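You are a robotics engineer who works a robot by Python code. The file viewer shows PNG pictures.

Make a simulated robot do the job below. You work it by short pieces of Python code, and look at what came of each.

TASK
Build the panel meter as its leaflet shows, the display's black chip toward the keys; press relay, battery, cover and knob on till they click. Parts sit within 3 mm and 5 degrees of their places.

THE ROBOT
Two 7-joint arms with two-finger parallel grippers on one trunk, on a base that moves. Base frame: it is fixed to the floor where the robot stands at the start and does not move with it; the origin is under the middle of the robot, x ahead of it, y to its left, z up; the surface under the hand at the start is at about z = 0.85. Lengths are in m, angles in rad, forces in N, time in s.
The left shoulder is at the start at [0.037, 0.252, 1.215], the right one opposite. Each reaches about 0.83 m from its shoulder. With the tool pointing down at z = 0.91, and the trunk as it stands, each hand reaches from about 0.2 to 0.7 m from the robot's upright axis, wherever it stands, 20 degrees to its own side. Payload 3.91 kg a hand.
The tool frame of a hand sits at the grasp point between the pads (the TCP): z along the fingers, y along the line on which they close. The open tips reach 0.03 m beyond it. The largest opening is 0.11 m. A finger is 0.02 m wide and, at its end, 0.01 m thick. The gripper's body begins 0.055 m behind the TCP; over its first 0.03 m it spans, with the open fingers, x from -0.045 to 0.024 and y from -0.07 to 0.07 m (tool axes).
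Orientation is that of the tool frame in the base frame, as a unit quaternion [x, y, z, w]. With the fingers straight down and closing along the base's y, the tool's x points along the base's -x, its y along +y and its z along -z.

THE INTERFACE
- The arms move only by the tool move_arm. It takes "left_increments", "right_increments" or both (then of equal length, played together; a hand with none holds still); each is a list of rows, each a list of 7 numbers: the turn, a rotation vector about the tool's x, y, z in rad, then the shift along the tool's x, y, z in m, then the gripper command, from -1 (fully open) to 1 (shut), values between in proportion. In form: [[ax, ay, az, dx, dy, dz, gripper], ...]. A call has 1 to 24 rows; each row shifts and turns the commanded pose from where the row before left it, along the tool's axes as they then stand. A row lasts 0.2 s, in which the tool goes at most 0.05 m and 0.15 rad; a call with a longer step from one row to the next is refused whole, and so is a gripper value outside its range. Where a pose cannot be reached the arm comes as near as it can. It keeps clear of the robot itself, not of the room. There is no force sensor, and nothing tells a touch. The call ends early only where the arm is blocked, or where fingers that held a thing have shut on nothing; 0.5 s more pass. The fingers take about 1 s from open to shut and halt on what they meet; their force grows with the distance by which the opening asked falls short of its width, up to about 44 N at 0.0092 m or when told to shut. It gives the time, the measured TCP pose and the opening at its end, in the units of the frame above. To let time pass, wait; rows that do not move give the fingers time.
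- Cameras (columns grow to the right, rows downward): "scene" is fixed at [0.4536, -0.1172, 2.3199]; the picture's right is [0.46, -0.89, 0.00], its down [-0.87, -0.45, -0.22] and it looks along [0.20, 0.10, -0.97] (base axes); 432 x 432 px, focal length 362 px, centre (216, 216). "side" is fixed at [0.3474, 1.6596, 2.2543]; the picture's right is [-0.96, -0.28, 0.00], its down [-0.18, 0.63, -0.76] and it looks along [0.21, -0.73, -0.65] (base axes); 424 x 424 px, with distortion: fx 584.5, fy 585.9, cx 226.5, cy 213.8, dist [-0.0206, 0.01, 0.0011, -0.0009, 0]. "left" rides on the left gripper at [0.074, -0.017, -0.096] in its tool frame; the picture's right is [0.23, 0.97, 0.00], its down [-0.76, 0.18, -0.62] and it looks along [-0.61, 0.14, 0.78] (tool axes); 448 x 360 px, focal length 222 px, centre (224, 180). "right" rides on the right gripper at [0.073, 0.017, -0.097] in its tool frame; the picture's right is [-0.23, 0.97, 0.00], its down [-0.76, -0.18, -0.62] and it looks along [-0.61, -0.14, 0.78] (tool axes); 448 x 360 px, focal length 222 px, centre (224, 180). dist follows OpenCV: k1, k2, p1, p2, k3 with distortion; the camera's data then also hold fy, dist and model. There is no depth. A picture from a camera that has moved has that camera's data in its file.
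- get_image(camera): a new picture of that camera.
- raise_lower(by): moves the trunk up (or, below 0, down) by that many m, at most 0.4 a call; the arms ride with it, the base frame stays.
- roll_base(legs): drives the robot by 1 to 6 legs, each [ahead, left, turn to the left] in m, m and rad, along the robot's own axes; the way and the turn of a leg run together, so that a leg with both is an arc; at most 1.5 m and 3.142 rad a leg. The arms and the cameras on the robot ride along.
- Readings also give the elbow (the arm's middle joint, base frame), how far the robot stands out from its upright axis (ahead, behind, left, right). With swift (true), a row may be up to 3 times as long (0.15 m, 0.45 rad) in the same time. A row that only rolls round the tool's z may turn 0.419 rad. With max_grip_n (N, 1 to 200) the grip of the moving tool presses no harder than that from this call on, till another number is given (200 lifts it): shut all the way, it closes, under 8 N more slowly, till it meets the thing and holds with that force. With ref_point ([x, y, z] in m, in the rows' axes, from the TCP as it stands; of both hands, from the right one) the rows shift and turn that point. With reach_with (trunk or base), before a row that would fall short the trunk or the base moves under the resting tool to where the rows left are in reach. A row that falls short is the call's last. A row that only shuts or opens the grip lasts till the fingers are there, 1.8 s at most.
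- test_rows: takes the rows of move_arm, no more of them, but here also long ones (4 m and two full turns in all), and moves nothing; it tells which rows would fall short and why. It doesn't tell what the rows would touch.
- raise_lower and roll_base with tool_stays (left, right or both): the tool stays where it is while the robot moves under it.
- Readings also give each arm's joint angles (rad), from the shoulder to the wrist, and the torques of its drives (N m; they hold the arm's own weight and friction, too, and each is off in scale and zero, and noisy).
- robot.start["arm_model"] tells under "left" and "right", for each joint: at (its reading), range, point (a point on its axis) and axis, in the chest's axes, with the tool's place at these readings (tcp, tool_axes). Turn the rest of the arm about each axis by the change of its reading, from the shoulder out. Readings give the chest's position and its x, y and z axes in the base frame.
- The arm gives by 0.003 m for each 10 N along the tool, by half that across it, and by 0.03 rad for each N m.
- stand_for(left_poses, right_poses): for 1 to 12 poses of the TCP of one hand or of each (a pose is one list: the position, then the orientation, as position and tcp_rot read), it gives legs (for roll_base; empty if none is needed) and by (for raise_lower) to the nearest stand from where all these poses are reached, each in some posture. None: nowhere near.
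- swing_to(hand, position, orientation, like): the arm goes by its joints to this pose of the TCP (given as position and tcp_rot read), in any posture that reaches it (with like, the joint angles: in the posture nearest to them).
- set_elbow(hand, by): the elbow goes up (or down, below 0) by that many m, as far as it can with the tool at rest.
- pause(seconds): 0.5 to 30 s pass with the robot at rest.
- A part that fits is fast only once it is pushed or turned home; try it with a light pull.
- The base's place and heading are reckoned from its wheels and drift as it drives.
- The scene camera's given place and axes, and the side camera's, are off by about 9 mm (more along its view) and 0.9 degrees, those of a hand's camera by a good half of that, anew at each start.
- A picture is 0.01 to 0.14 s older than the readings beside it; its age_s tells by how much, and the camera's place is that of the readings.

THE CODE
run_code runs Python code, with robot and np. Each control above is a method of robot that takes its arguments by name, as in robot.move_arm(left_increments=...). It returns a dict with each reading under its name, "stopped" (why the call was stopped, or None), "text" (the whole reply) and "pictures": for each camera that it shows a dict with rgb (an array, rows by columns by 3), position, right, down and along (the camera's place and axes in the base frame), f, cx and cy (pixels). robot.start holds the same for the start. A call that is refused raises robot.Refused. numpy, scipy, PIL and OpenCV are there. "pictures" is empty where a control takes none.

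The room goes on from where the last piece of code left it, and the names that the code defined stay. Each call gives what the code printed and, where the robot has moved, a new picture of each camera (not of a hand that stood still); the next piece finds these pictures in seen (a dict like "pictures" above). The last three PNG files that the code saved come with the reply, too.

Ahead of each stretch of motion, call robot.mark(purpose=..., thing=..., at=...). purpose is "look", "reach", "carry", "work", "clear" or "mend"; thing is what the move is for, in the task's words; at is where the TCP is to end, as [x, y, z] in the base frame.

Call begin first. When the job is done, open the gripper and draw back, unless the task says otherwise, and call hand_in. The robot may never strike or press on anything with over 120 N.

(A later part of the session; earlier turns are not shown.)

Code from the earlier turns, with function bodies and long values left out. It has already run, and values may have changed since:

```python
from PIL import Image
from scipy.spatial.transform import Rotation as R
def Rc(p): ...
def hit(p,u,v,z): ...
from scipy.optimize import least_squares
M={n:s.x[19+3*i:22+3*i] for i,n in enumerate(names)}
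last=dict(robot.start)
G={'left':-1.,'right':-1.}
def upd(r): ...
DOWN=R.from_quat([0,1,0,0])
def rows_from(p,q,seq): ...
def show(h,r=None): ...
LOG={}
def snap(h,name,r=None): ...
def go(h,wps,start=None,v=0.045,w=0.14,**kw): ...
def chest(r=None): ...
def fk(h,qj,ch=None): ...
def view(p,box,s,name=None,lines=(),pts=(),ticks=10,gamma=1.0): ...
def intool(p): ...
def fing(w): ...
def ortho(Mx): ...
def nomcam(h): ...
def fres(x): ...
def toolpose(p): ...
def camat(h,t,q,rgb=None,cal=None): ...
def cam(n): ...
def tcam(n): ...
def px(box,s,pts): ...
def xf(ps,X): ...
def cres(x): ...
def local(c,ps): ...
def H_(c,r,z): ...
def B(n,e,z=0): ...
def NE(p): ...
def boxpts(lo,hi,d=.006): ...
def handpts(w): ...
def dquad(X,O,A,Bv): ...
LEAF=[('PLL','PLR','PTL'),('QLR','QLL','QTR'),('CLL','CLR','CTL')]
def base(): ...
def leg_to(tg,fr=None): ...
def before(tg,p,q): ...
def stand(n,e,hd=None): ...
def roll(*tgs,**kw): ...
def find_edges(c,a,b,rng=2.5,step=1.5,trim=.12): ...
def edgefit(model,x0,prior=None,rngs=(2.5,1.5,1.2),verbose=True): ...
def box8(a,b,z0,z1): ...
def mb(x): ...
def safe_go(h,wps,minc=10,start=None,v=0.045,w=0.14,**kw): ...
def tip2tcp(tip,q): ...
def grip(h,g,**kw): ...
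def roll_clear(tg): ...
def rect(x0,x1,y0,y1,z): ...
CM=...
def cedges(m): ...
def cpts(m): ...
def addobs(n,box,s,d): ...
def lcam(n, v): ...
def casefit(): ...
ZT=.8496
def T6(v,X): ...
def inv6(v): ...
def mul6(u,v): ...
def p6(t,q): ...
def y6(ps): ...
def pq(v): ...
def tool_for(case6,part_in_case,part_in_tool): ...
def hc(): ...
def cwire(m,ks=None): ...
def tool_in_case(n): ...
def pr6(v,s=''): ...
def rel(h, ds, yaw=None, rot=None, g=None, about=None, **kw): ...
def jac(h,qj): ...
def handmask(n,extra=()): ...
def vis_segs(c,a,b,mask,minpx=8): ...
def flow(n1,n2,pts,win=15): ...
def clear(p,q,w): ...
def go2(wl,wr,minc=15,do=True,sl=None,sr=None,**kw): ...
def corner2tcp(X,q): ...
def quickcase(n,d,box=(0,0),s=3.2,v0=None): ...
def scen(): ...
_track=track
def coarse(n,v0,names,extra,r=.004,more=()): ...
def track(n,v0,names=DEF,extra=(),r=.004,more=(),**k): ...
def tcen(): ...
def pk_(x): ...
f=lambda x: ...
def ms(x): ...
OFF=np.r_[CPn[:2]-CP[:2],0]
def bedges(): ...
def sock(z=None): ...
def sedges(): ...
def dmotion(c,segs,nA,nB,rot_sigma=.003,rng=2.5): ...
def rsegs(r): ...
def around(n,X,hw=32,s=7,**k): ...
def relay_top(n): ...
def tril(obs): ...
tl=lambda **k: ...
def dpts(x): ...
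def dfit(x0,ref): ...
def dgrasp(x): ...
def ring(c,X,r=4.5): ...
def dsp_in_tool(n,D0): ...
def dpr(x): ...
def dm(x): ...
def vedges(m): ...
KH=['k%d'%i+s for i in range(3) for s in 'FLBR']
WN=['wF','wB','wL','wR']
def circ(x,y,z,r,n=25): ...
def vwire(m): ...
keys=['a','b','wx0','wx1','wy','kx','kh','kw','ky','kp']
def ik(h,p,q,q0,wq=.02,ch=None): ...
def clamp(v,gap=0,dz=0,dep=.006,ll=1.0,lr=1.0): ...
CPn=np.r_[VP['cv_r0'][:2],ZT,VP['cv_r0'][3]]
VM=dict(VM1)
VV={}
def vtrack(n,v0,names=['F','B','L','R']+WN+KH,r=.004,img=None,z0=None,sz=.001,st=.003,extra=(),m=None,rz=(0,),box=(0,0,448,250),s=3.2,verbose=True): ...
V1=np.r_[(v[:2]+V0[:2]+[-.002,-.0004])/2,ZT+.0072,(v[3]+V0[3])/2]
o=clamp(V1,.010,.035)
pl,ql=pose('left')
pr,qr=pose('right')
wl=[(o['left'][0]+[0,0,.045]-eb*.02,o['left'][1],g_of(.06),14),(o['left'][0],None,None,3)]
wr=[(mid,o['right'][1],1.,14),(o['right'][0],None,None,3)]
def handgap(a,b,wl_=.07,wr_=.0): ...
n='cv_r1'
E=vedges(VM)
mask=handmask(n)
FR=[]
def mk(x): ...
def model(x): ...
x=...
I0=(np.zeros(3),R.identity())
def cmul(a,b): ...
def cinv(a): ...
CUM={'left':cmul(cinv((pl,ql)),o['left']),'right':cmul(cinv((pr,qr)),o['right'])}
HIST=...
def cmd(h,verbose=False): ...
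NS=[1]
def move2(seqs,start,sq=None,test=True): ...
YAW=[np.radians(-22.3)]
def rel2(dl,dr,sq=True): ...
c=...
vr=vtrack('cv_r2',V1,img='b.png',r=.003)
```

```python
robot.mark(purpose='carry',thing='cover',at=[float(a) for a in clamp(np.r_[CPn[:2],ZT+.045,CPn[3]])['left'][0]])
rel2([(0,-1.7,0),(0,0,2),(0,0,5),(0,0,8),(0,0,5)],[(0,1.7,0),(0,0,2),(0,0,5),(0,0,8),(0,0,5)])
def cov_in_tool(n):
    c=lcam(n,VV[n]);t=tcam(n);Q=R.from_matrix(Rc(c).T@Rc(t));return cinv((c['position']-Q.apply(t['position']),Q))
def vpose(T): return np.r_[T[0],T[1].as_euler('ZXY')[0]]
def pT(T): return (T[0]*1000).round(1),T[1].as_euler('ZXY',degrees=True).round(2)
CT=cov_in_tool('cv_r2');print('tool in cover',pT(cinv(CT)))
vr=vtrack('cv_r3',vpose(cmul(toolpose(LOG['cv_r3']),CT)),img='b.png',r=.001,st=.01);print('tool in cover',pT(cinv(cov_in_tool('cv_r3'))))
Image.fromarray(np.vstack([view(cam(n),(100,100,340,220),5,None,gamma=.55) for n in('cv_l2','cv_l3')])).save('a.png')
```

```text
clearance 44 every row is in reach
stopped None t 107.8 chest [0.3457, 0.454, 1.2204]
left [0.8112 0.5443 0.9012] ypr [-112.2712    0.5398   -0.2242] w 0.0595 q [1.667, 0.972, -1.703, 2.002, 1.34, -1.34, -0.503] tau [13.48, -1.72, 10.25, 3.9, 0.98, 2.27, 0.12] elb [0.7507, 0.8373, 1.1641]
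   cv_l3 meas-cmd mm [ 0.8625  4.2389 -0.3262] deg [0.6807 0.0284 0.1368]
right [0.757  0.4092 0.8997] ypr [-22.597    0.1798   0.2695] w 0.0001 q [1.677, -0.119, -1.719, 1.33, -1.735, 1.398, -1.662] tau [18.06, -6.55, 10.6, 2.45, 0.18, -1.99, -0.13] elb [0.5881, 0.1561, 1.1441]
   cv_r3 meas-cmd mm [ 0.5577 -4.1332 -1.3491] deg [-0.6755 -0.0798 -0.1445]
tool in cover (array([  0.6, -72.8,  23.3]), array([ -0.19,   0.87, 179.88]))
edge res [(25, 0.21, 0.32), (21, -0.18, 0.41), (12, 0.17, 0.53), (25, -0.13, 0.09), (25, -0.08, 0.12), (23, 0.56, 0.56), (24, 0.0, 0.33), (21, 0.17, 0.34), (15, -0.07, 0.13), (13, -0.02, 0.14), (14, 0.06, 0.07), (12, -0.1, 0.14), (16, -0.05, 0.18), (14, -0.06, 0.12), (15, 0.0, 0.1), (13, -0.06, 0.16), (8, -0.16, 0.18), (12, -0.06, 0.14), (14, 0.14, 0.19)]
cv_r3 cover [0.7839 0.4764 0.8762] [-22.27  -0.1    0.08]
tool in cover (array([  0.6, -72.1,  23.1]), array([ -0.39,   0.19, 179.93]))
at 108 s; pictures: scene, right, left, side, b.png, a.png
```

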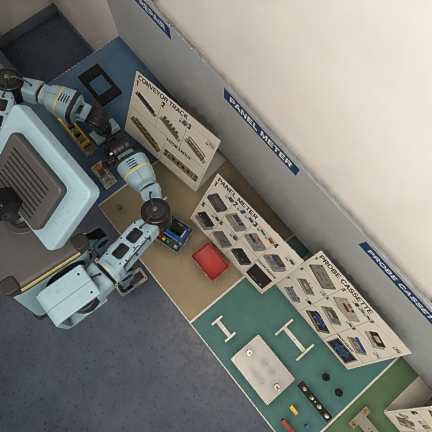

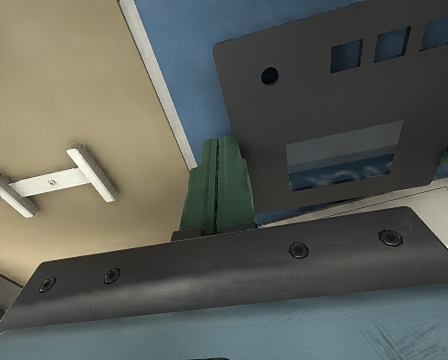

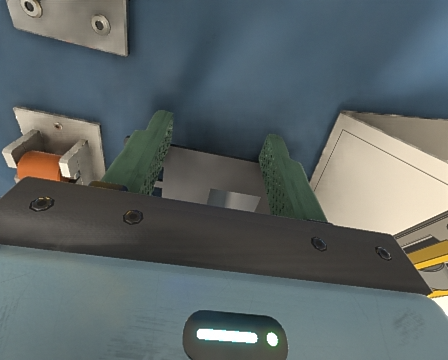

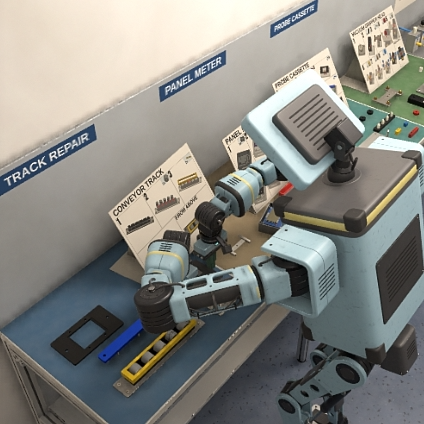

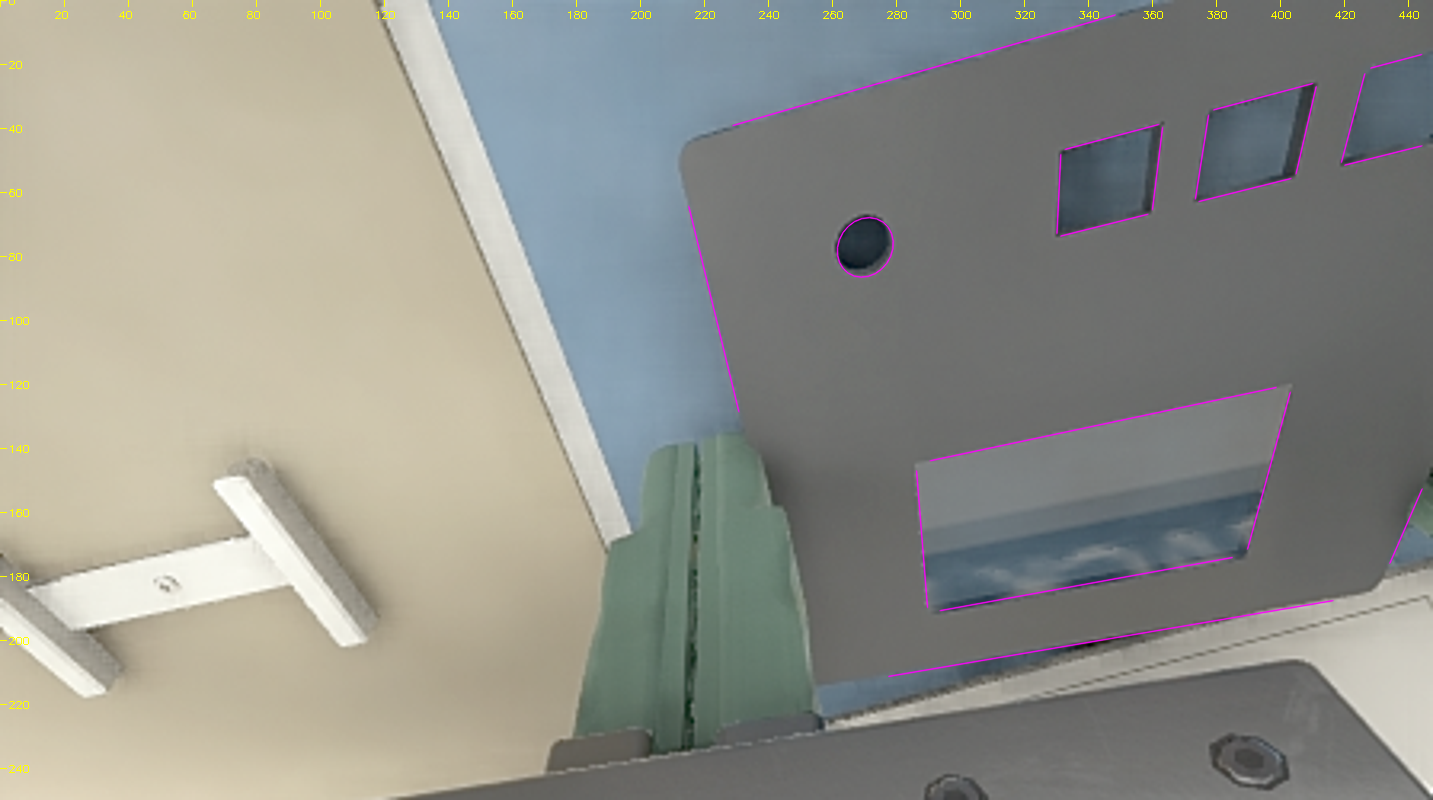

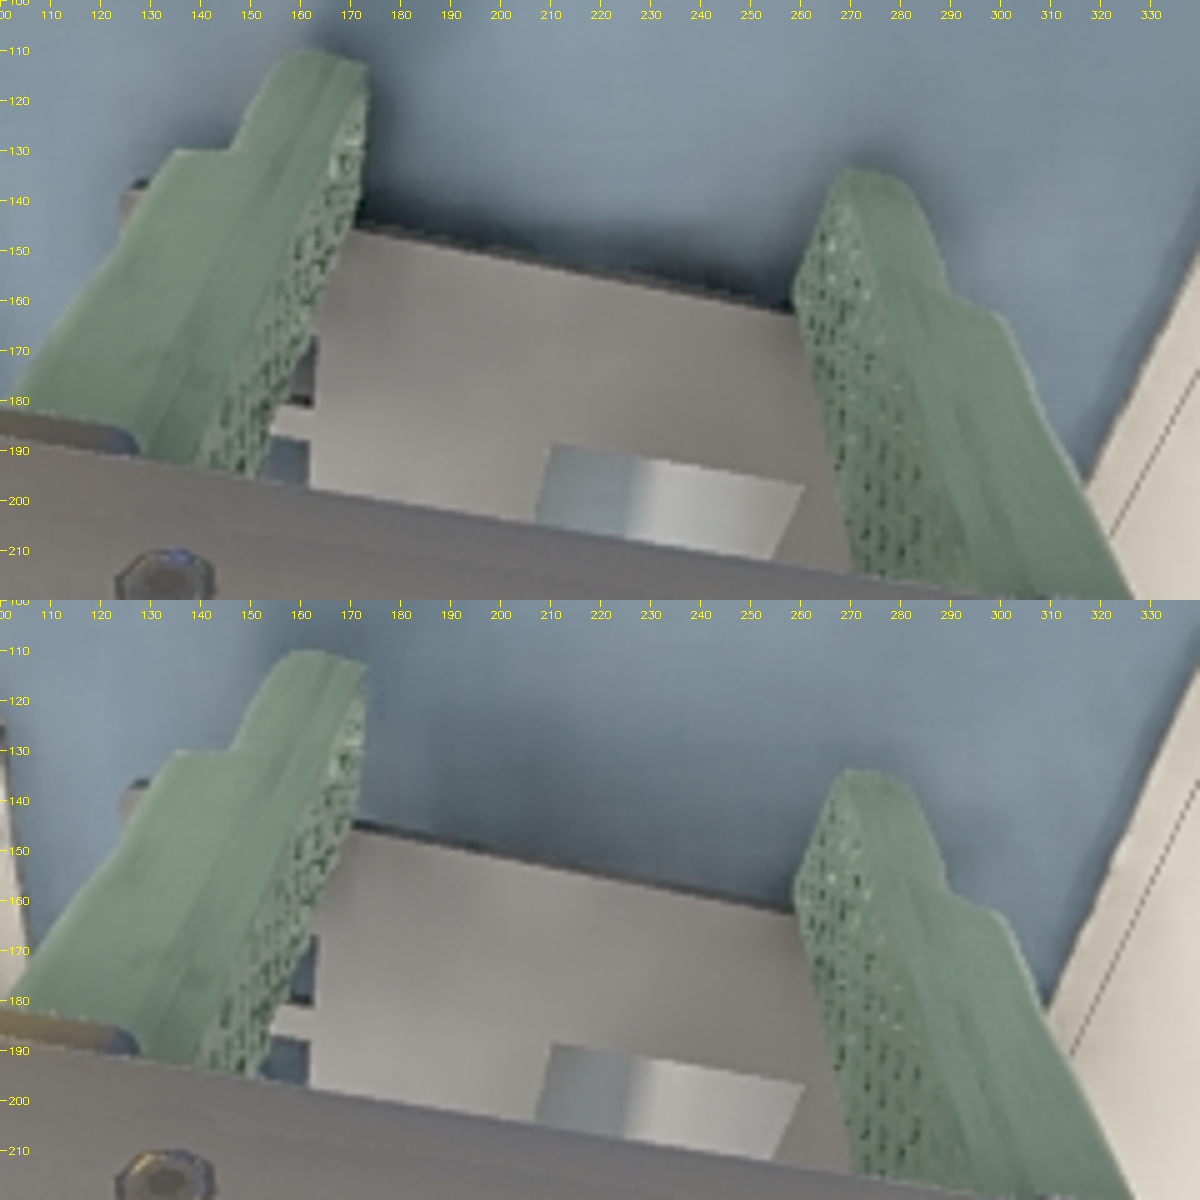

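```python
def rigid(st,c0,path):
    # path: list of (centre, rotation) ; c0 start centre
    return {h:[(c+Q.apply(st[h][0]-c0),Q*st[h][1]) for c,Q in path] for h in st}
st={h:cmd(h) for h in('left','right')}
c0=vr[:3].copy();c1=xf(CPn,[0,.045,.072]);dy=CPn[3]-np.radians(-22.35)
N=22;ts=np.arange(1,N+1)/N;sm=lambda t:np.clip(t,0,1)**2*(3-2*np.clip(t,0,1))
path=[]
for t in ts:
    f=sm((t-.04)/.96);c=c0+(c1-c0)*f;c[2]=c0[2]+(c1[2]-c0[2])*sm(t/.35);path.append((c,R.from_euler('z',dy*f)))
corn=R.from_euler('z',vr[3]).apply(box8(.059,.063,-.008,0))
print('cover-leaflet',min(round(1000*min(dquad(Q.apply(corn)+c-OFF,*[M[a] for a in L]) for L in LEAF)) for c,Q in path),'step',max(np.linalg.norm(a[0]-b[0]) for a,b in zip(path,path[1:])))
YAW[0]=CPn[3]
move2(rigid(st,c0,path),st,R.from_euler('z',YAW[0]).apply([0,1,0]))
CT=cov_in_tool('cv_r3')
vr=vtrack('cv_r4',vpose(cmul(toolpose(LOG['cv_r4']),CT)),img='b.png',r=.002,st=.01);print('tool in cover',pT(cinv(cov_in_tool('cv_r4'))),'target',c1)
view(cam('cv_l4'),(0,0,448,250),3.2,'a.png',[xf(CPn,w_) for w_ in cwire(CM)[:4]],gamma=.6)
```

```text
cover-leaflet 34 step 0.025666353846518455
clearance 51 every row is in reach
stopped None t 112.6 chest [0.3445, 0.4545, 1.2219]
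left [0.6013 0.2416 0.9451] ypr [-95.43     0.2543  -0.2312] w 0.0598 q [1.67, -0.035, -1.628, 1.709, 1.367, -1.543, 0.48] tau [15.75, -4.33, 11.82, 0.43, -0.96, 2.29, -0.07] elb [0.7446, 0.516, 1.1463]
   cv_l4 meas-cmd mm [ 0.3063  4.4817 -0.5214] deg [0.7692 0.0628 0.0448]
right [0.5881 0.0966 0.9452] ypr [-5.5014  0.0979  0.3488] w 0.0001 q [1.796, 0.976, -1.752, 2.173, -1.74, 1.389, -2.222] tau [12.95, -2.7, 8.36, 4.57, 0.77, -1.71, -0.24] elb [0.3615, -0.1061, 1.196]
   cv_r4 meas-cmd mm [-0.2463 -4.47   -0.4373] deg [-0.6298  0.0377  0.0685]
edge res [(25, -0.05, 0.11), (25, 0.33, 0.11), (11, 0.07, 0.49), (21, -0.05, 0.25), (25, 0.22, 0.15), (13, -1.04, 0.05), (24, -0.07, 0.15), (21, 0.18, 0.19), (15, 0.26, 0.31), (13, -0.05, 0.16), (10, -0.03, 0.07), (12, 0.1, 0.18), (15, -0.03, 0.11), (14, -0.02, 0.13), None, (13, -0.05, 0.15), (8, -0.15, 0.1), None, (14, -0.07, 0.14)]
cv_r4 cover [0.5944 0.1687 0.9219] [-5.11  0.12 -0.33]
tool in cover (array([  0.3, -72.4,  23.8]), array([ -0.43,   0.55, 179.69])) target [0.5946 0.1683 0.9216]
at 113 s; pictures: scene, right, left, side, b.png, a.png
```

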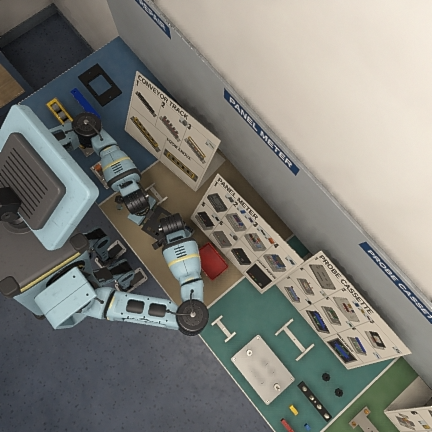

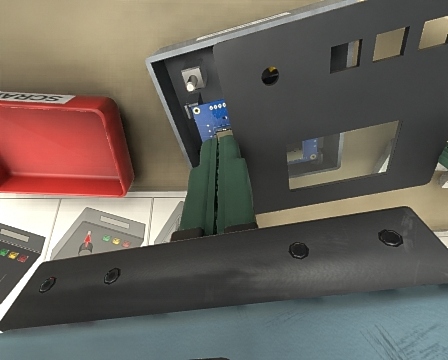

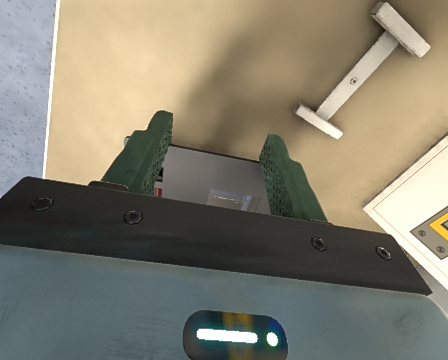

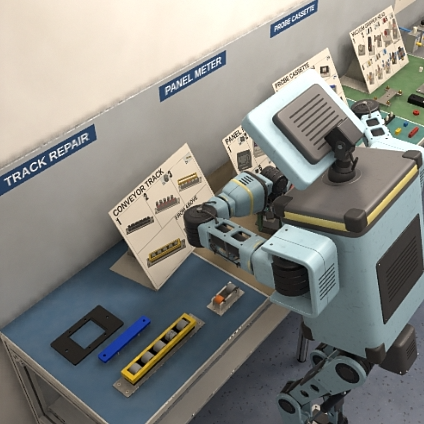

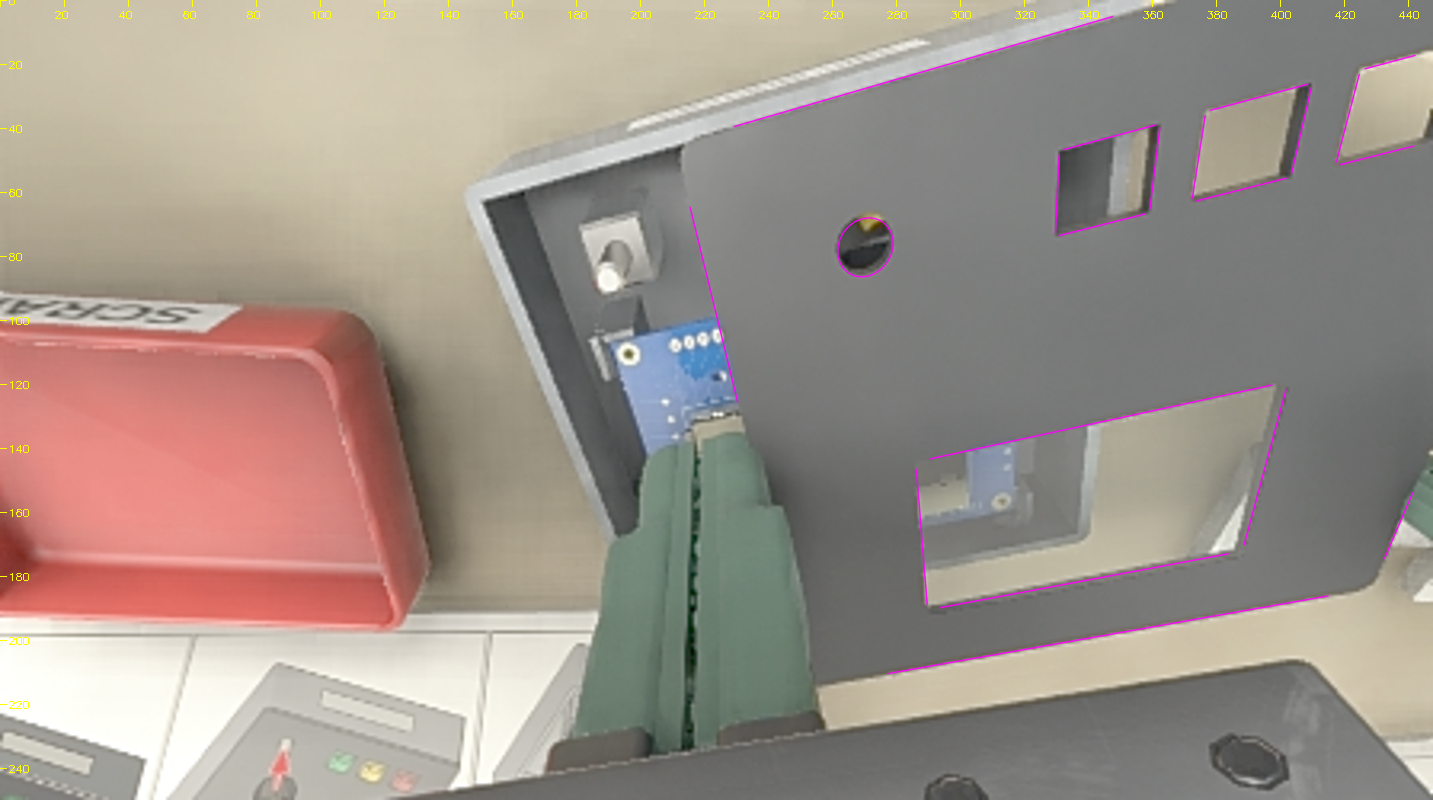

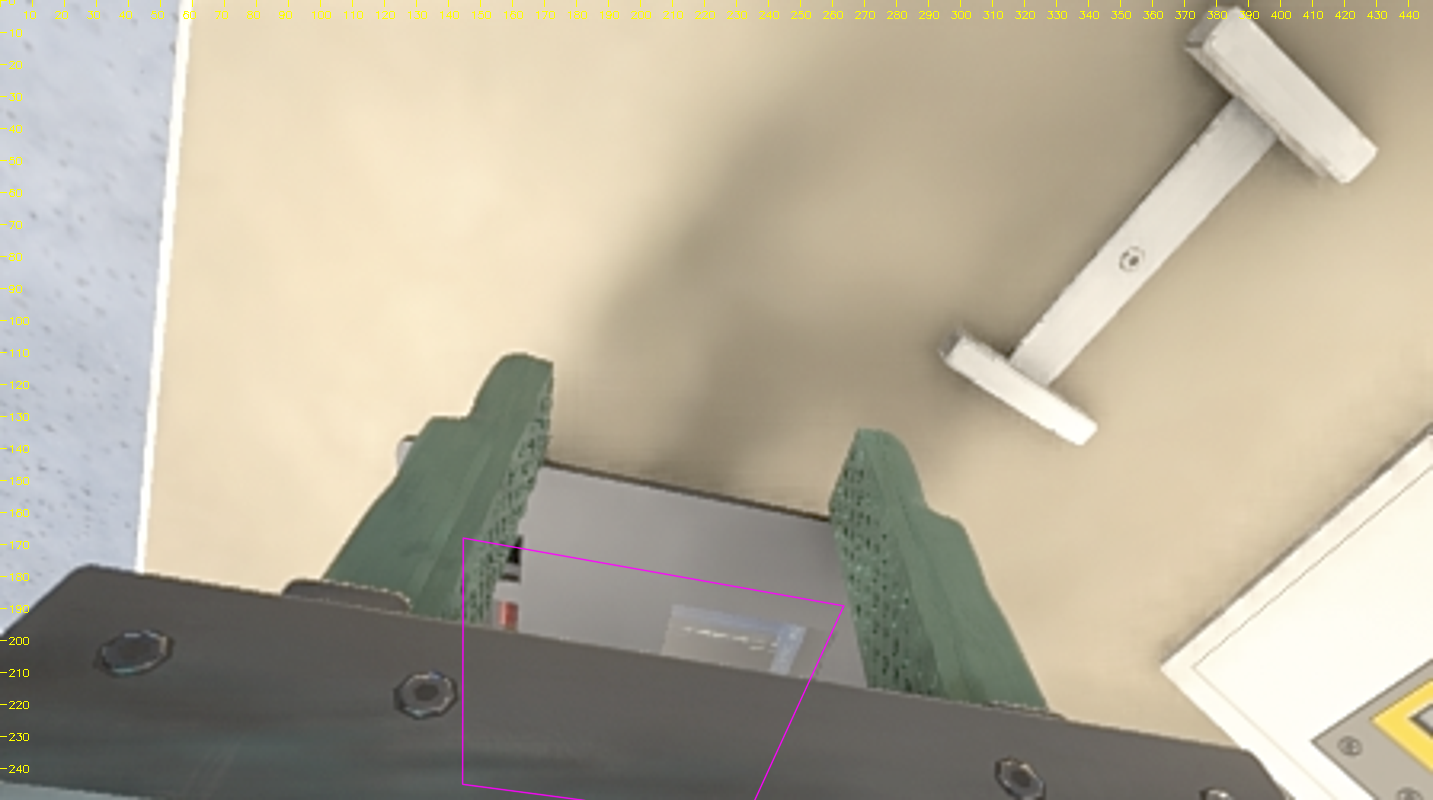

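```python
a_,b_,t_,H_=CM['a'],CM['b'],CM['t'],CM['H'];A_,B_=a_+t_,b_+t_
sg=lambda *v:(np.array(v[:3],float),np.array(v[3:],float))
segs=[sg(-a_,-.056,H_,-a_,-.02,H_),sg(-A_,-.056,H_,-A_,-.025,H_),sg(-.05,-b_,H_,.02,-b_,H_),sg(-.05,-B_,H_,.02,-B_,H_),sg(-A_,-.055,0,-A_,.03,0),
      sg(a_,.012,H_,a_,.054,H_),sg(A_,.014,H_,A_,.054,H_),sg(.022,b_,H_,.051,b_,H_),sg(.022,B_,H_,.051,B_,H_),sg(-.035,b_,H_,-.024,b_,H_),sg(-.035,B_,H_,-.024,B_,H_)]
vc=_track('cv_r4',CPn,names=[],more=segs,sz=.001,st=.003)
c=lcam('cv_r4',vc)
view(c,(140,0,380,190),5.5,'a.png',[np.array(s) for s in segs]+[circ(CM['kx'],CM['ky'],CM['kz'],.003)],gamma=.7)
TC=cmul(pq(tool_in_case('cv_r4')),cov_in_tool('cv_r4'));print('cover in case',pT(TC))
print('with earlier grip',pT(cmul(pq(tool_in_case('cv_r4')),cov_in_tool('cv_r3'))))
print('shaft',hit(c,608/3.2,277/3.2,CM['kz'])*1000,'hole',hit(lcam('cv_r4',VV['cv_r4']),865/3.2,245/3.2,0)*1000)
```

```text
edge res [(25, -0.04, 0.09), (23, -0.09, 0.08), (25, 0.04, 0.08), (25, 0.13, 0.09), (25, 0.36, 0.32), (22, -0.07, 0.14), (22, -0.22, 0.16), (14, -0.02, 0.17), (14, 0.04, 0.18), (9, 0.0, 0.16), (9, -0.23, 0.31)]
cv_r4 case [0.5903 0.124  0.8497] [-5.52  0.08 -0.01]
cover in case (array([-0.8, 44.7, 71.7]), array([ 0.41, -0.07,  0.31]))
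with earlier grip (array([-1. , 44.6, 72.9]), array([0.37, 0.29, 0.07]))
shaft [-38.6956 -37.8263  49.3817] hole [-38.6217 -37.6116   0.    ]
at 113 s; pictures: a.png
```

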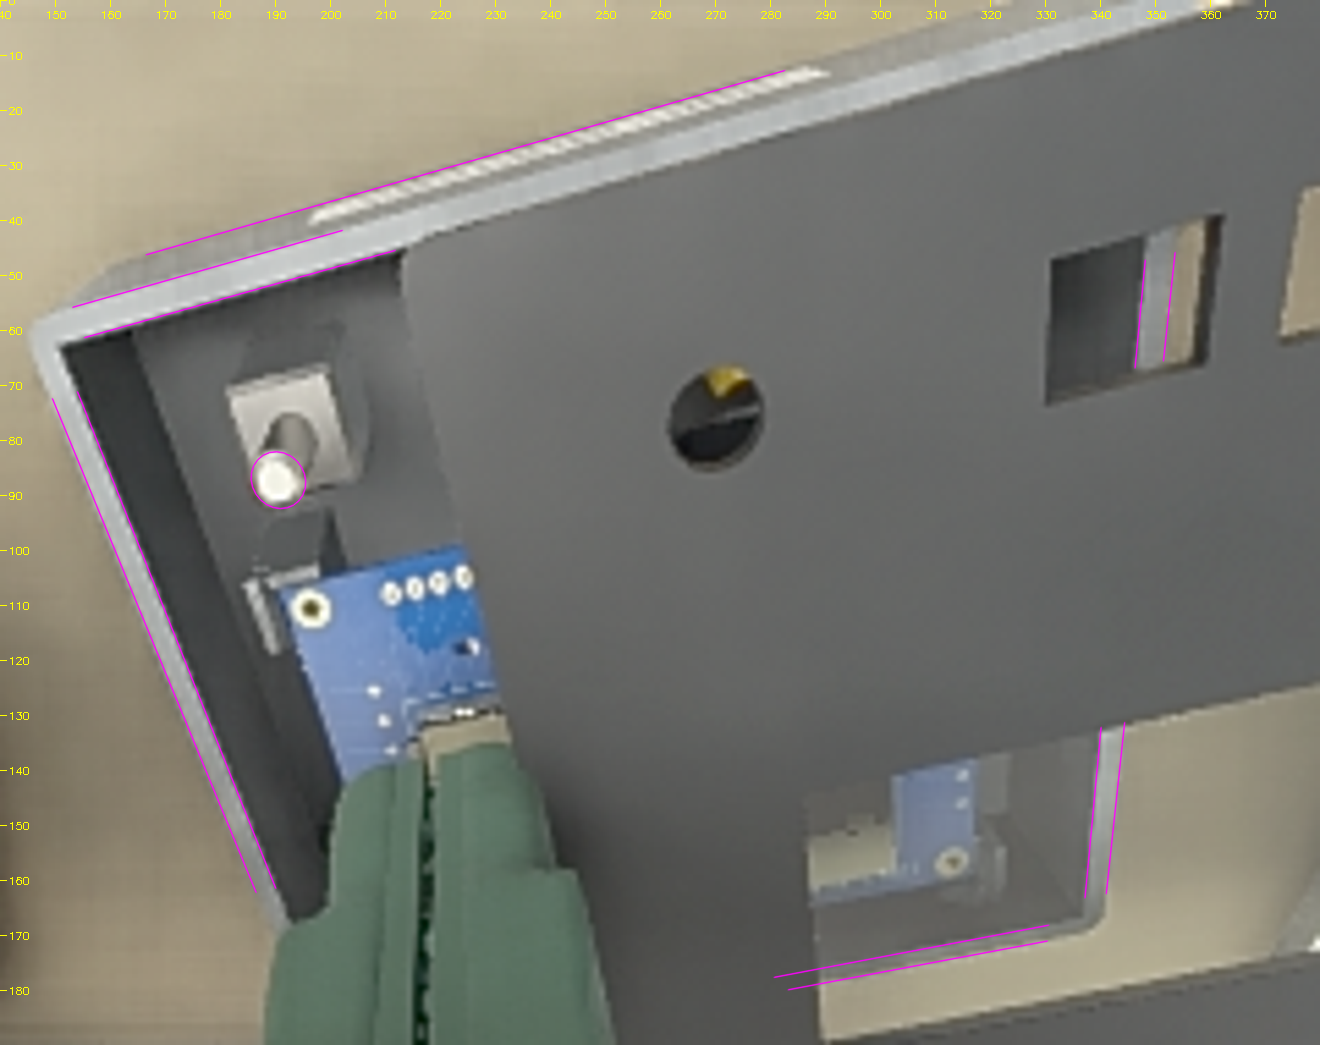

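```python
CPn=np.r_[vc[:2],ZT,vc[3]];YAW[0]=CPn[3]
def carry(ds,rot=(0,0,0)):
    st={h:cmd(h) for h in('left','right')};Q=R.from_euler('z',YAW[0]);c0=(st['left'][0]+st['right'][0])/2-[0,0,.023]
    cs=np.cumsum(np.array(ds,float),0)/1000
    path=[(c0+Q.apply(c),R.from_rotvec(Q.apply(np.radians(rot))*min(1,(i+1)/max(1,len(cs)//2)))) for i,c in enumerate(cs)]
    move2(rigid(st,c0,path),st,Q.apply([0,1,0]))
carry([(.2,-6,-1),(.3,-13,-2),(.2,-14,-3),(.2,-9,-4),(0,-2.7,-5),(0,0,-3)],rot=(0,0,-.4))
n='cv_r5'
vr=vtrack(n,vpose(cmul(toolpose(LOG[n]),CT)),img='b.png',r=.001,st=.006);print('tool in cover',pT(cinv(cov_in_tool(n))))
view(cam('cv_l5'),(100,90,340,230),5.5,'a.png',gamma=.6)
view(lcam(n,vr),(200,0,448,110),6,'c.png',gamma=.6)
```

```text
clearance 84 every row is in reach
stopped None t 114.1 chest [0.3461, 0.4535, 1.2191]
left [0.5963 0.1963 0.9274] ypr [-95.5148   0.2546  -0.2312] w 0.0598 q [1.646, -0.164, -1.637, 1.497, 1.349, -1.52, 0.4] tau [15.63, -4.83, 11.71, 1.27, -0.97, 2.6, 0.0] elb [0.7207, 0.4821, 1.1378]
   cv_l5 meas-cmd mm [-0.8816  4.5848  0.0687] deg [0.7655 0.0712 0.3554]
right [0.5835 0.0513 0.9277] ypr [-5.9594 -0.0238  0.4576] w 0.0001 q [1.799, 1.065, -1.792, 2.108, -1.749, 1.339, -2.363] tau [12.16, -3.67, 8.25, 4.6, 1.09, -1.65, -0.15] elb [0.3352, -0.1146, 1.1897]
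   cv_r5 meas-cmd mm [-0.0525 -4.0932  0.8095] deg [-0.5089 -0.0019  0.0573]
edge res [(25, 0.06, 0.08), (25, -0.18, 0.13), (11, 0.1, 0.5), (25, -0.12, 0.09), (21, -0.0, 0.13), (16, 0.48, 0.32), (21, 0.12, 0.16), (21, 0.15, 0.32), (15, 0.16, 0.27), (13, 0.01, 0.17), (14, 0.09, 0.08), (12, 0.05, 0.28), (16, 0.07, 0.29), (14, -0.08, 0.15), (9, 0.09, 0.14), (12, -0.1, 0.2), (7, -0.16, 0.39), (12, 0.11, 0.1), (12, 0.1, 0.18)]
cv_r5 cover [0.5905 0.1246 0.9056] [-5.45  0.27 -0.1 ]
tool in cover (array([  0.5, -72.3,  23.4]), array([ -0.49,   0.74, 179.9 ]))
at 114 s; pictures: scene, right, left, side, b.png, a.png, c.png
```

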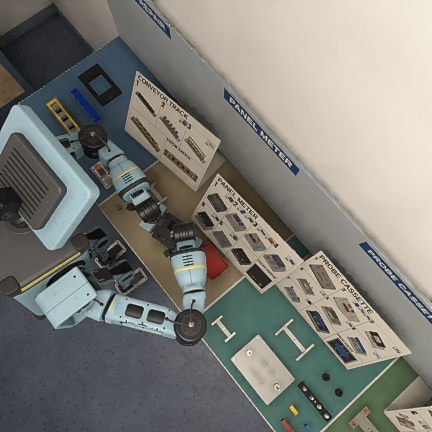

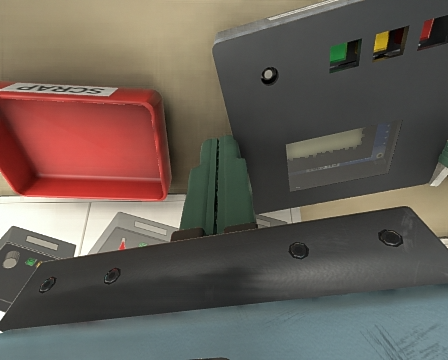

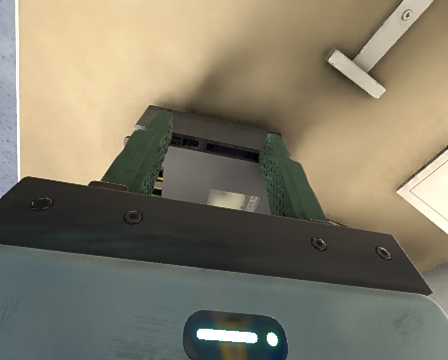

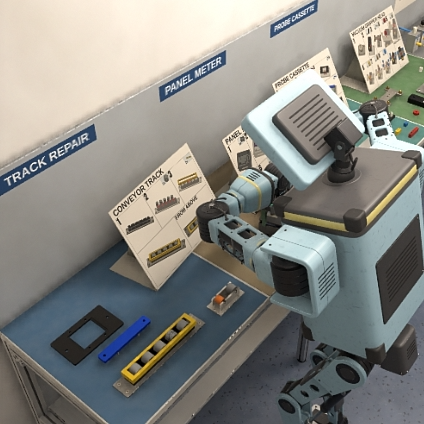

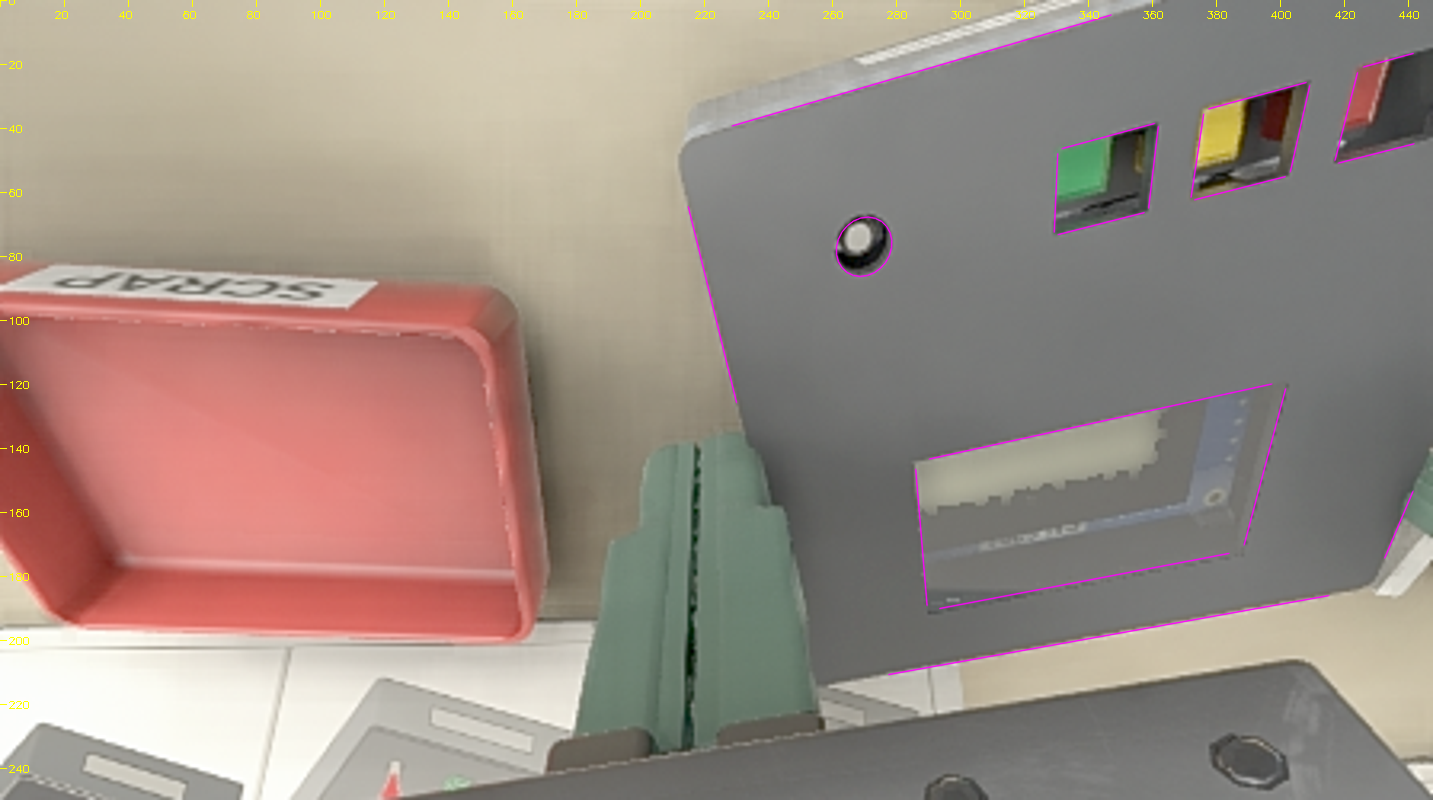

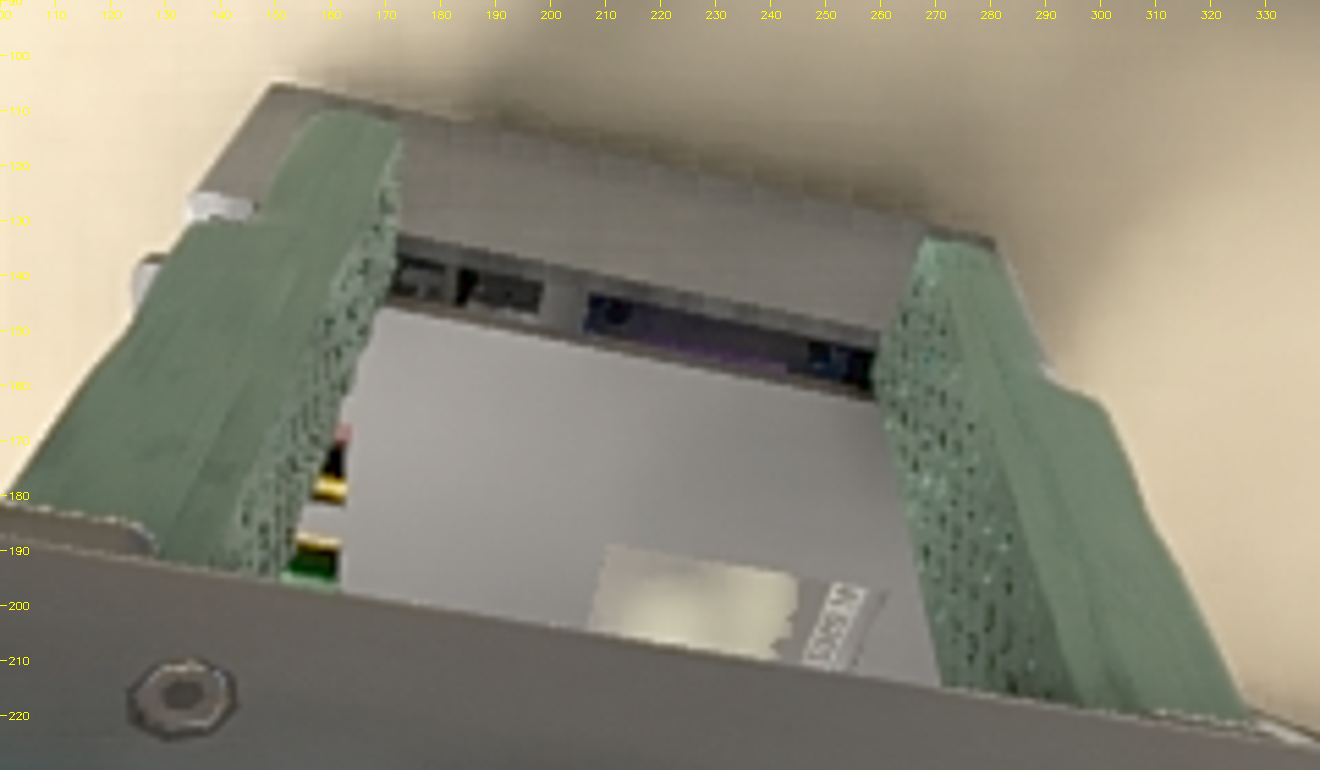

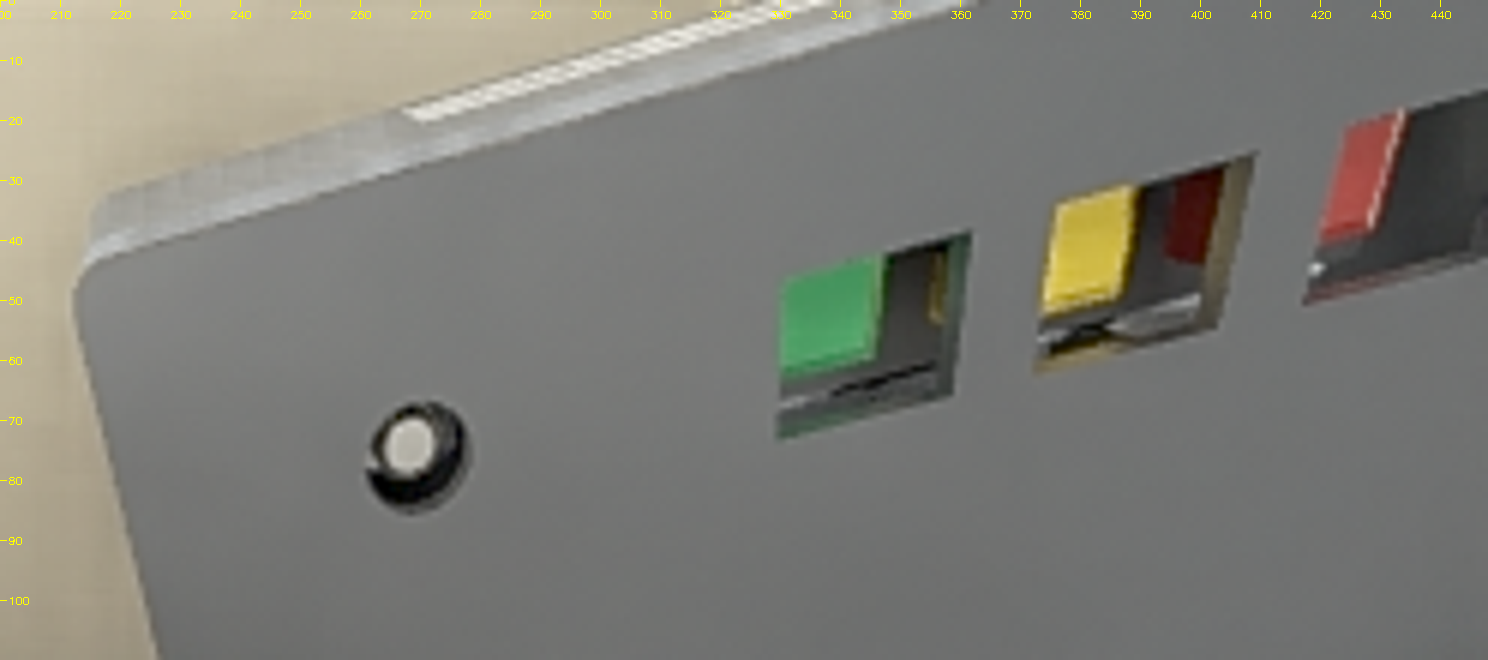

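```python
c=lcam('cv_r5',VV['cv_r5'])
uh=px((200,0),6,[(419,458)])[0];us=px((200,0),6,[(409,446)])[0]
print('hole',hit(c,*uh,0)*1000)
for zt in(.053,.054,.055,.056):
    print(zt,'shaft',(hit(c,*us,CM['kz']-zt)*1000).round(1),'keys BL',[(hit(c,*u,.0435-zt)*1000).round(1)[:2] for u in px((200,0),6,[(876,358),(1124,301),(1379,231)])])
Image.fromarray(np.vstack([view(c,(200,0,448,90),6,None,[w_-[0,0,.0545] for w_ in [rect(-A_,A_,-B_,B_,H_),rect(-A_,A_,-B_,B_,0),circ(-.0386,-.0377,CM['kz'],.003)]],gamma=.6)])).save('b.png')
n='cv_l5'
segs=[sg(-.028,B_,0,.042,B_,0),sg(-.030,b_,H_,-.01,b_,H_),sg(0,b_,H_,.034,b_,H_),sg(-A_,B_-.002,.003,-A_,B_-.002,.034),sg(A_,B_-.002,.003,A_,B_-.002,.034)]
vcl=_track(n,CPn,names=[],more=segs,sz=.001,st=.003);cl=lcam(n,vcl)
view(cl,(100,90,340,230),5.5,'a.png',[np.array(s) for s in segs]+[w_+[0,0,.0545] for w_ in vwire(VM)],gamma=.6)
print('left tool in case',pT(pq(tool_in_case(n))))
```

```text
hole [-38.6507 -37.6413  -0.    ]
0.053 shaft [-38.8 -37.8  -3.6] keys BL [array([-34.4,   3. ]), array([-33.8,  23. ]), array([-34.1,  42.6])]
0.054 shaft [-38.5 -37.7  -4.6] keys BL [array([-34.1,   3.4]), array([-33.5,  23.6]), array([-33.8,  43.3])]
0.055 shaft [-38.3 -37.5  -5.6] keys BL [array([-33.8,   3.9]), array([-33.2,  24.3]), array([-33.5,  44.1])]
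0.056 shaft [-38.  -37.4  -6.6] keys BL [array([-33.5,   4.3]), array([-32.9,  24.9]), array([-33.2,  44.8])]
edge res [None, None, None]
cv_l5 case [0.3648 0.1465 0.8496] [-5.56 -0.   -0.  ]
left tool in case (array([226.2,  73. ,  77.9]), array([-89.98,  -0.26, 179.69]))
at 114 s; pictures: b.png, a.png
```

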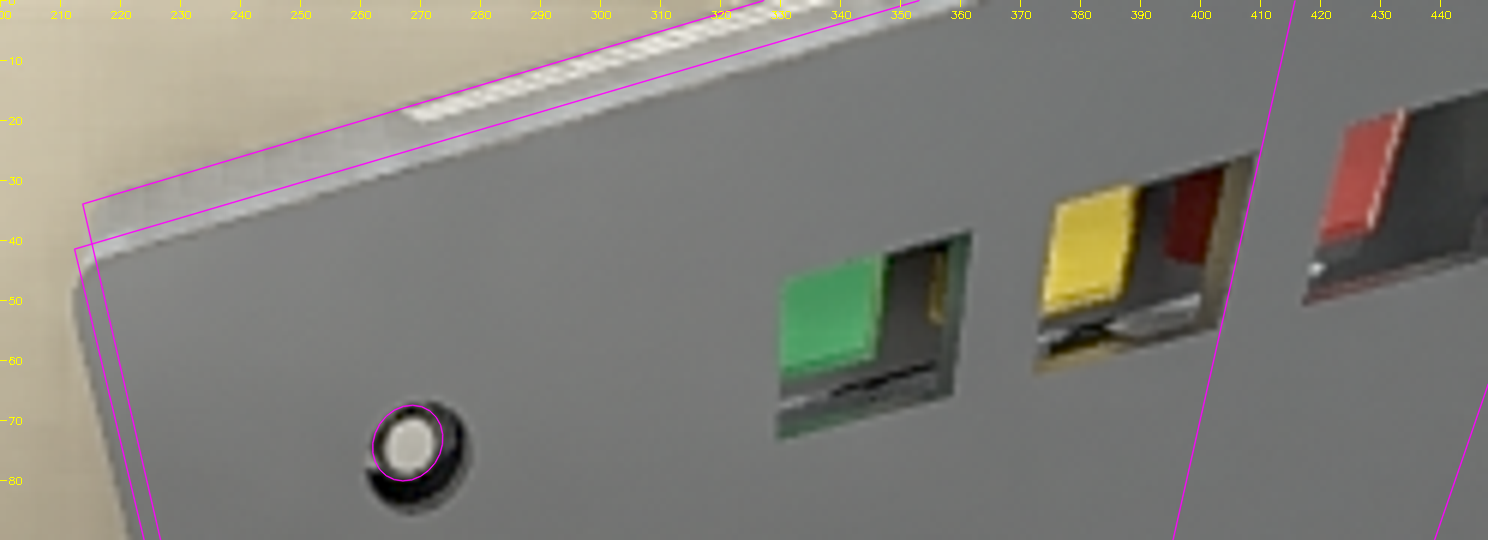

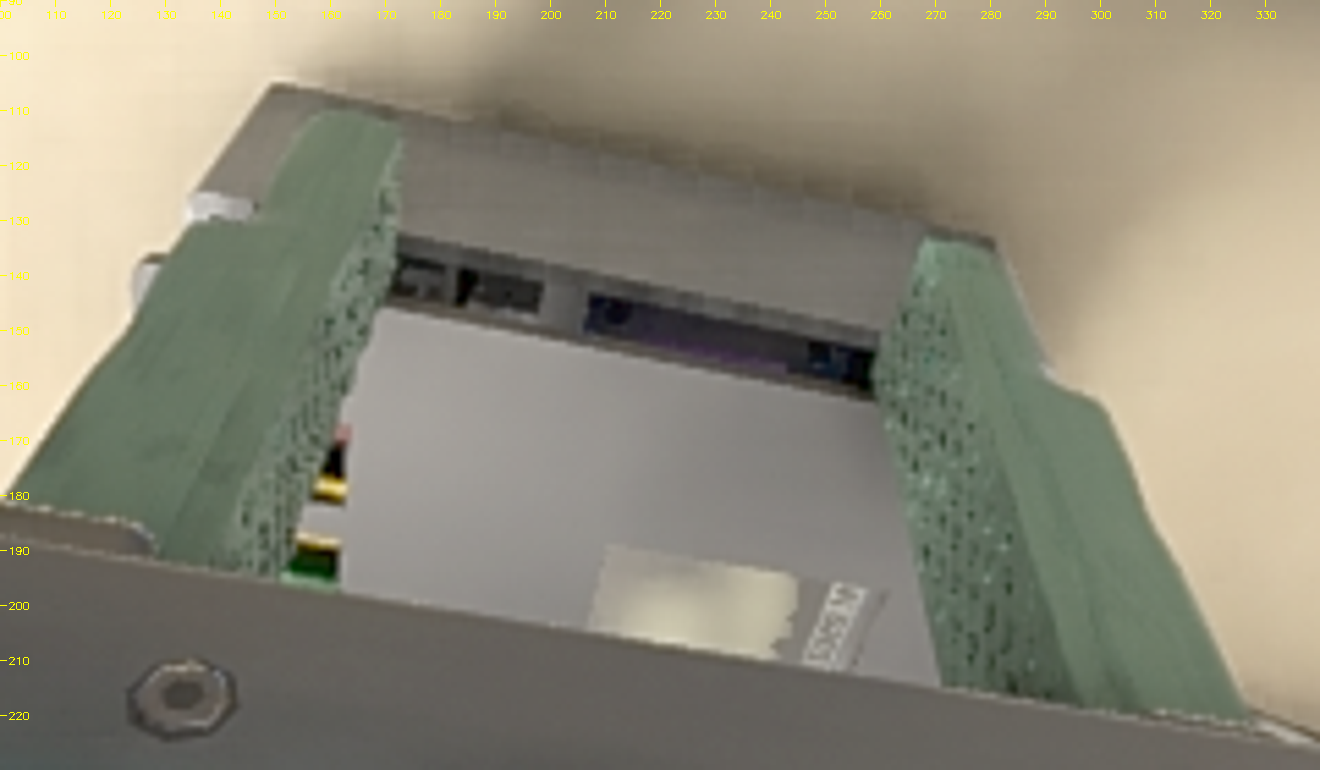

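```python
carry([(.15,0,-4),(0,0,-3.5),(0,0,-2.5),(0,0,-1.5),(0,0,-1)])
n='cv_r6'
vr=vtrack(n,vpose(cmul(toolpose(LOG[n]),CT)),names=['F','B','L','R']+WN,r=.001,st=.006);print('tool in cover',pT(cinv(cov_in_tool(n))))
view(cam('cv_l6'),(100,90,340,230),5.5,'a.png',gamma=.6)
view(lcam(n,vr),(180,0,448,220),5,'b.png',[w_-[0,0,.0425] for w_ in [rect(-A_,A_,-B_,B_,0),circ(-.0386,-.0377,CM['kz'],.003)]],gamma=.6)
```

```text
clearance 78 every row is in reach
stopped None t 115.4 chest [0.344, 0.4553, 1.2212]
left [0.5973 0.197  0.9174] ypr [-95.7533   0.4085  -0.0606] w 0.0598 q [1.634, -0.166, -1.667, 1.482, 1.342, -1.489, 0.391] tau [14.25, -5.0, 10.35, 0.16, -1.07, 2.72, 0.03] elb [0.7173, 0.4816, 1.1366]
   cv_l6 meas-cmd mm [-0.4669  4.6225  1.2528] deg [ 0.7418 -0.0893  0.127 ]
right [0.5832 0.0499 0.9163] ypr [-5.845  -0.0234  0.4576] w 0.0001 q [1.77, 1.056, -1.806, 2.093, -1.775, 1.312, -2.363] tau [10.89, -2.94, 6.92, 5.26, 1.35, -1.61, -0.27] elb [0.3325, -0.11, 1.1902]
   cv_r6 meas-cmd mm [-0.1166 -5.2752  0.5243] deg [-0.5132  0.0135  0.1256]
edge res [(25, -0.0, 0.17), (25, -0.26, 0.13), (11, 0.0, 0.48), (25, -0.04, 0.12), (25, -0.06, 0.12), (14, 0.4, 0.3), (22, 0.04, 0.28), (21, 0.03, 0.18)]
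cv_r6 cover [0.5908 0.1226 0.8929] [-5.71 -0.09 -0.08]
tool in cover (array([  0.5, -72. ,  23.6]), array([ -0.16,   0.36, 179.9 ]))
at 115 s; pictures: scene, right, left, side, a.png, b.png
```

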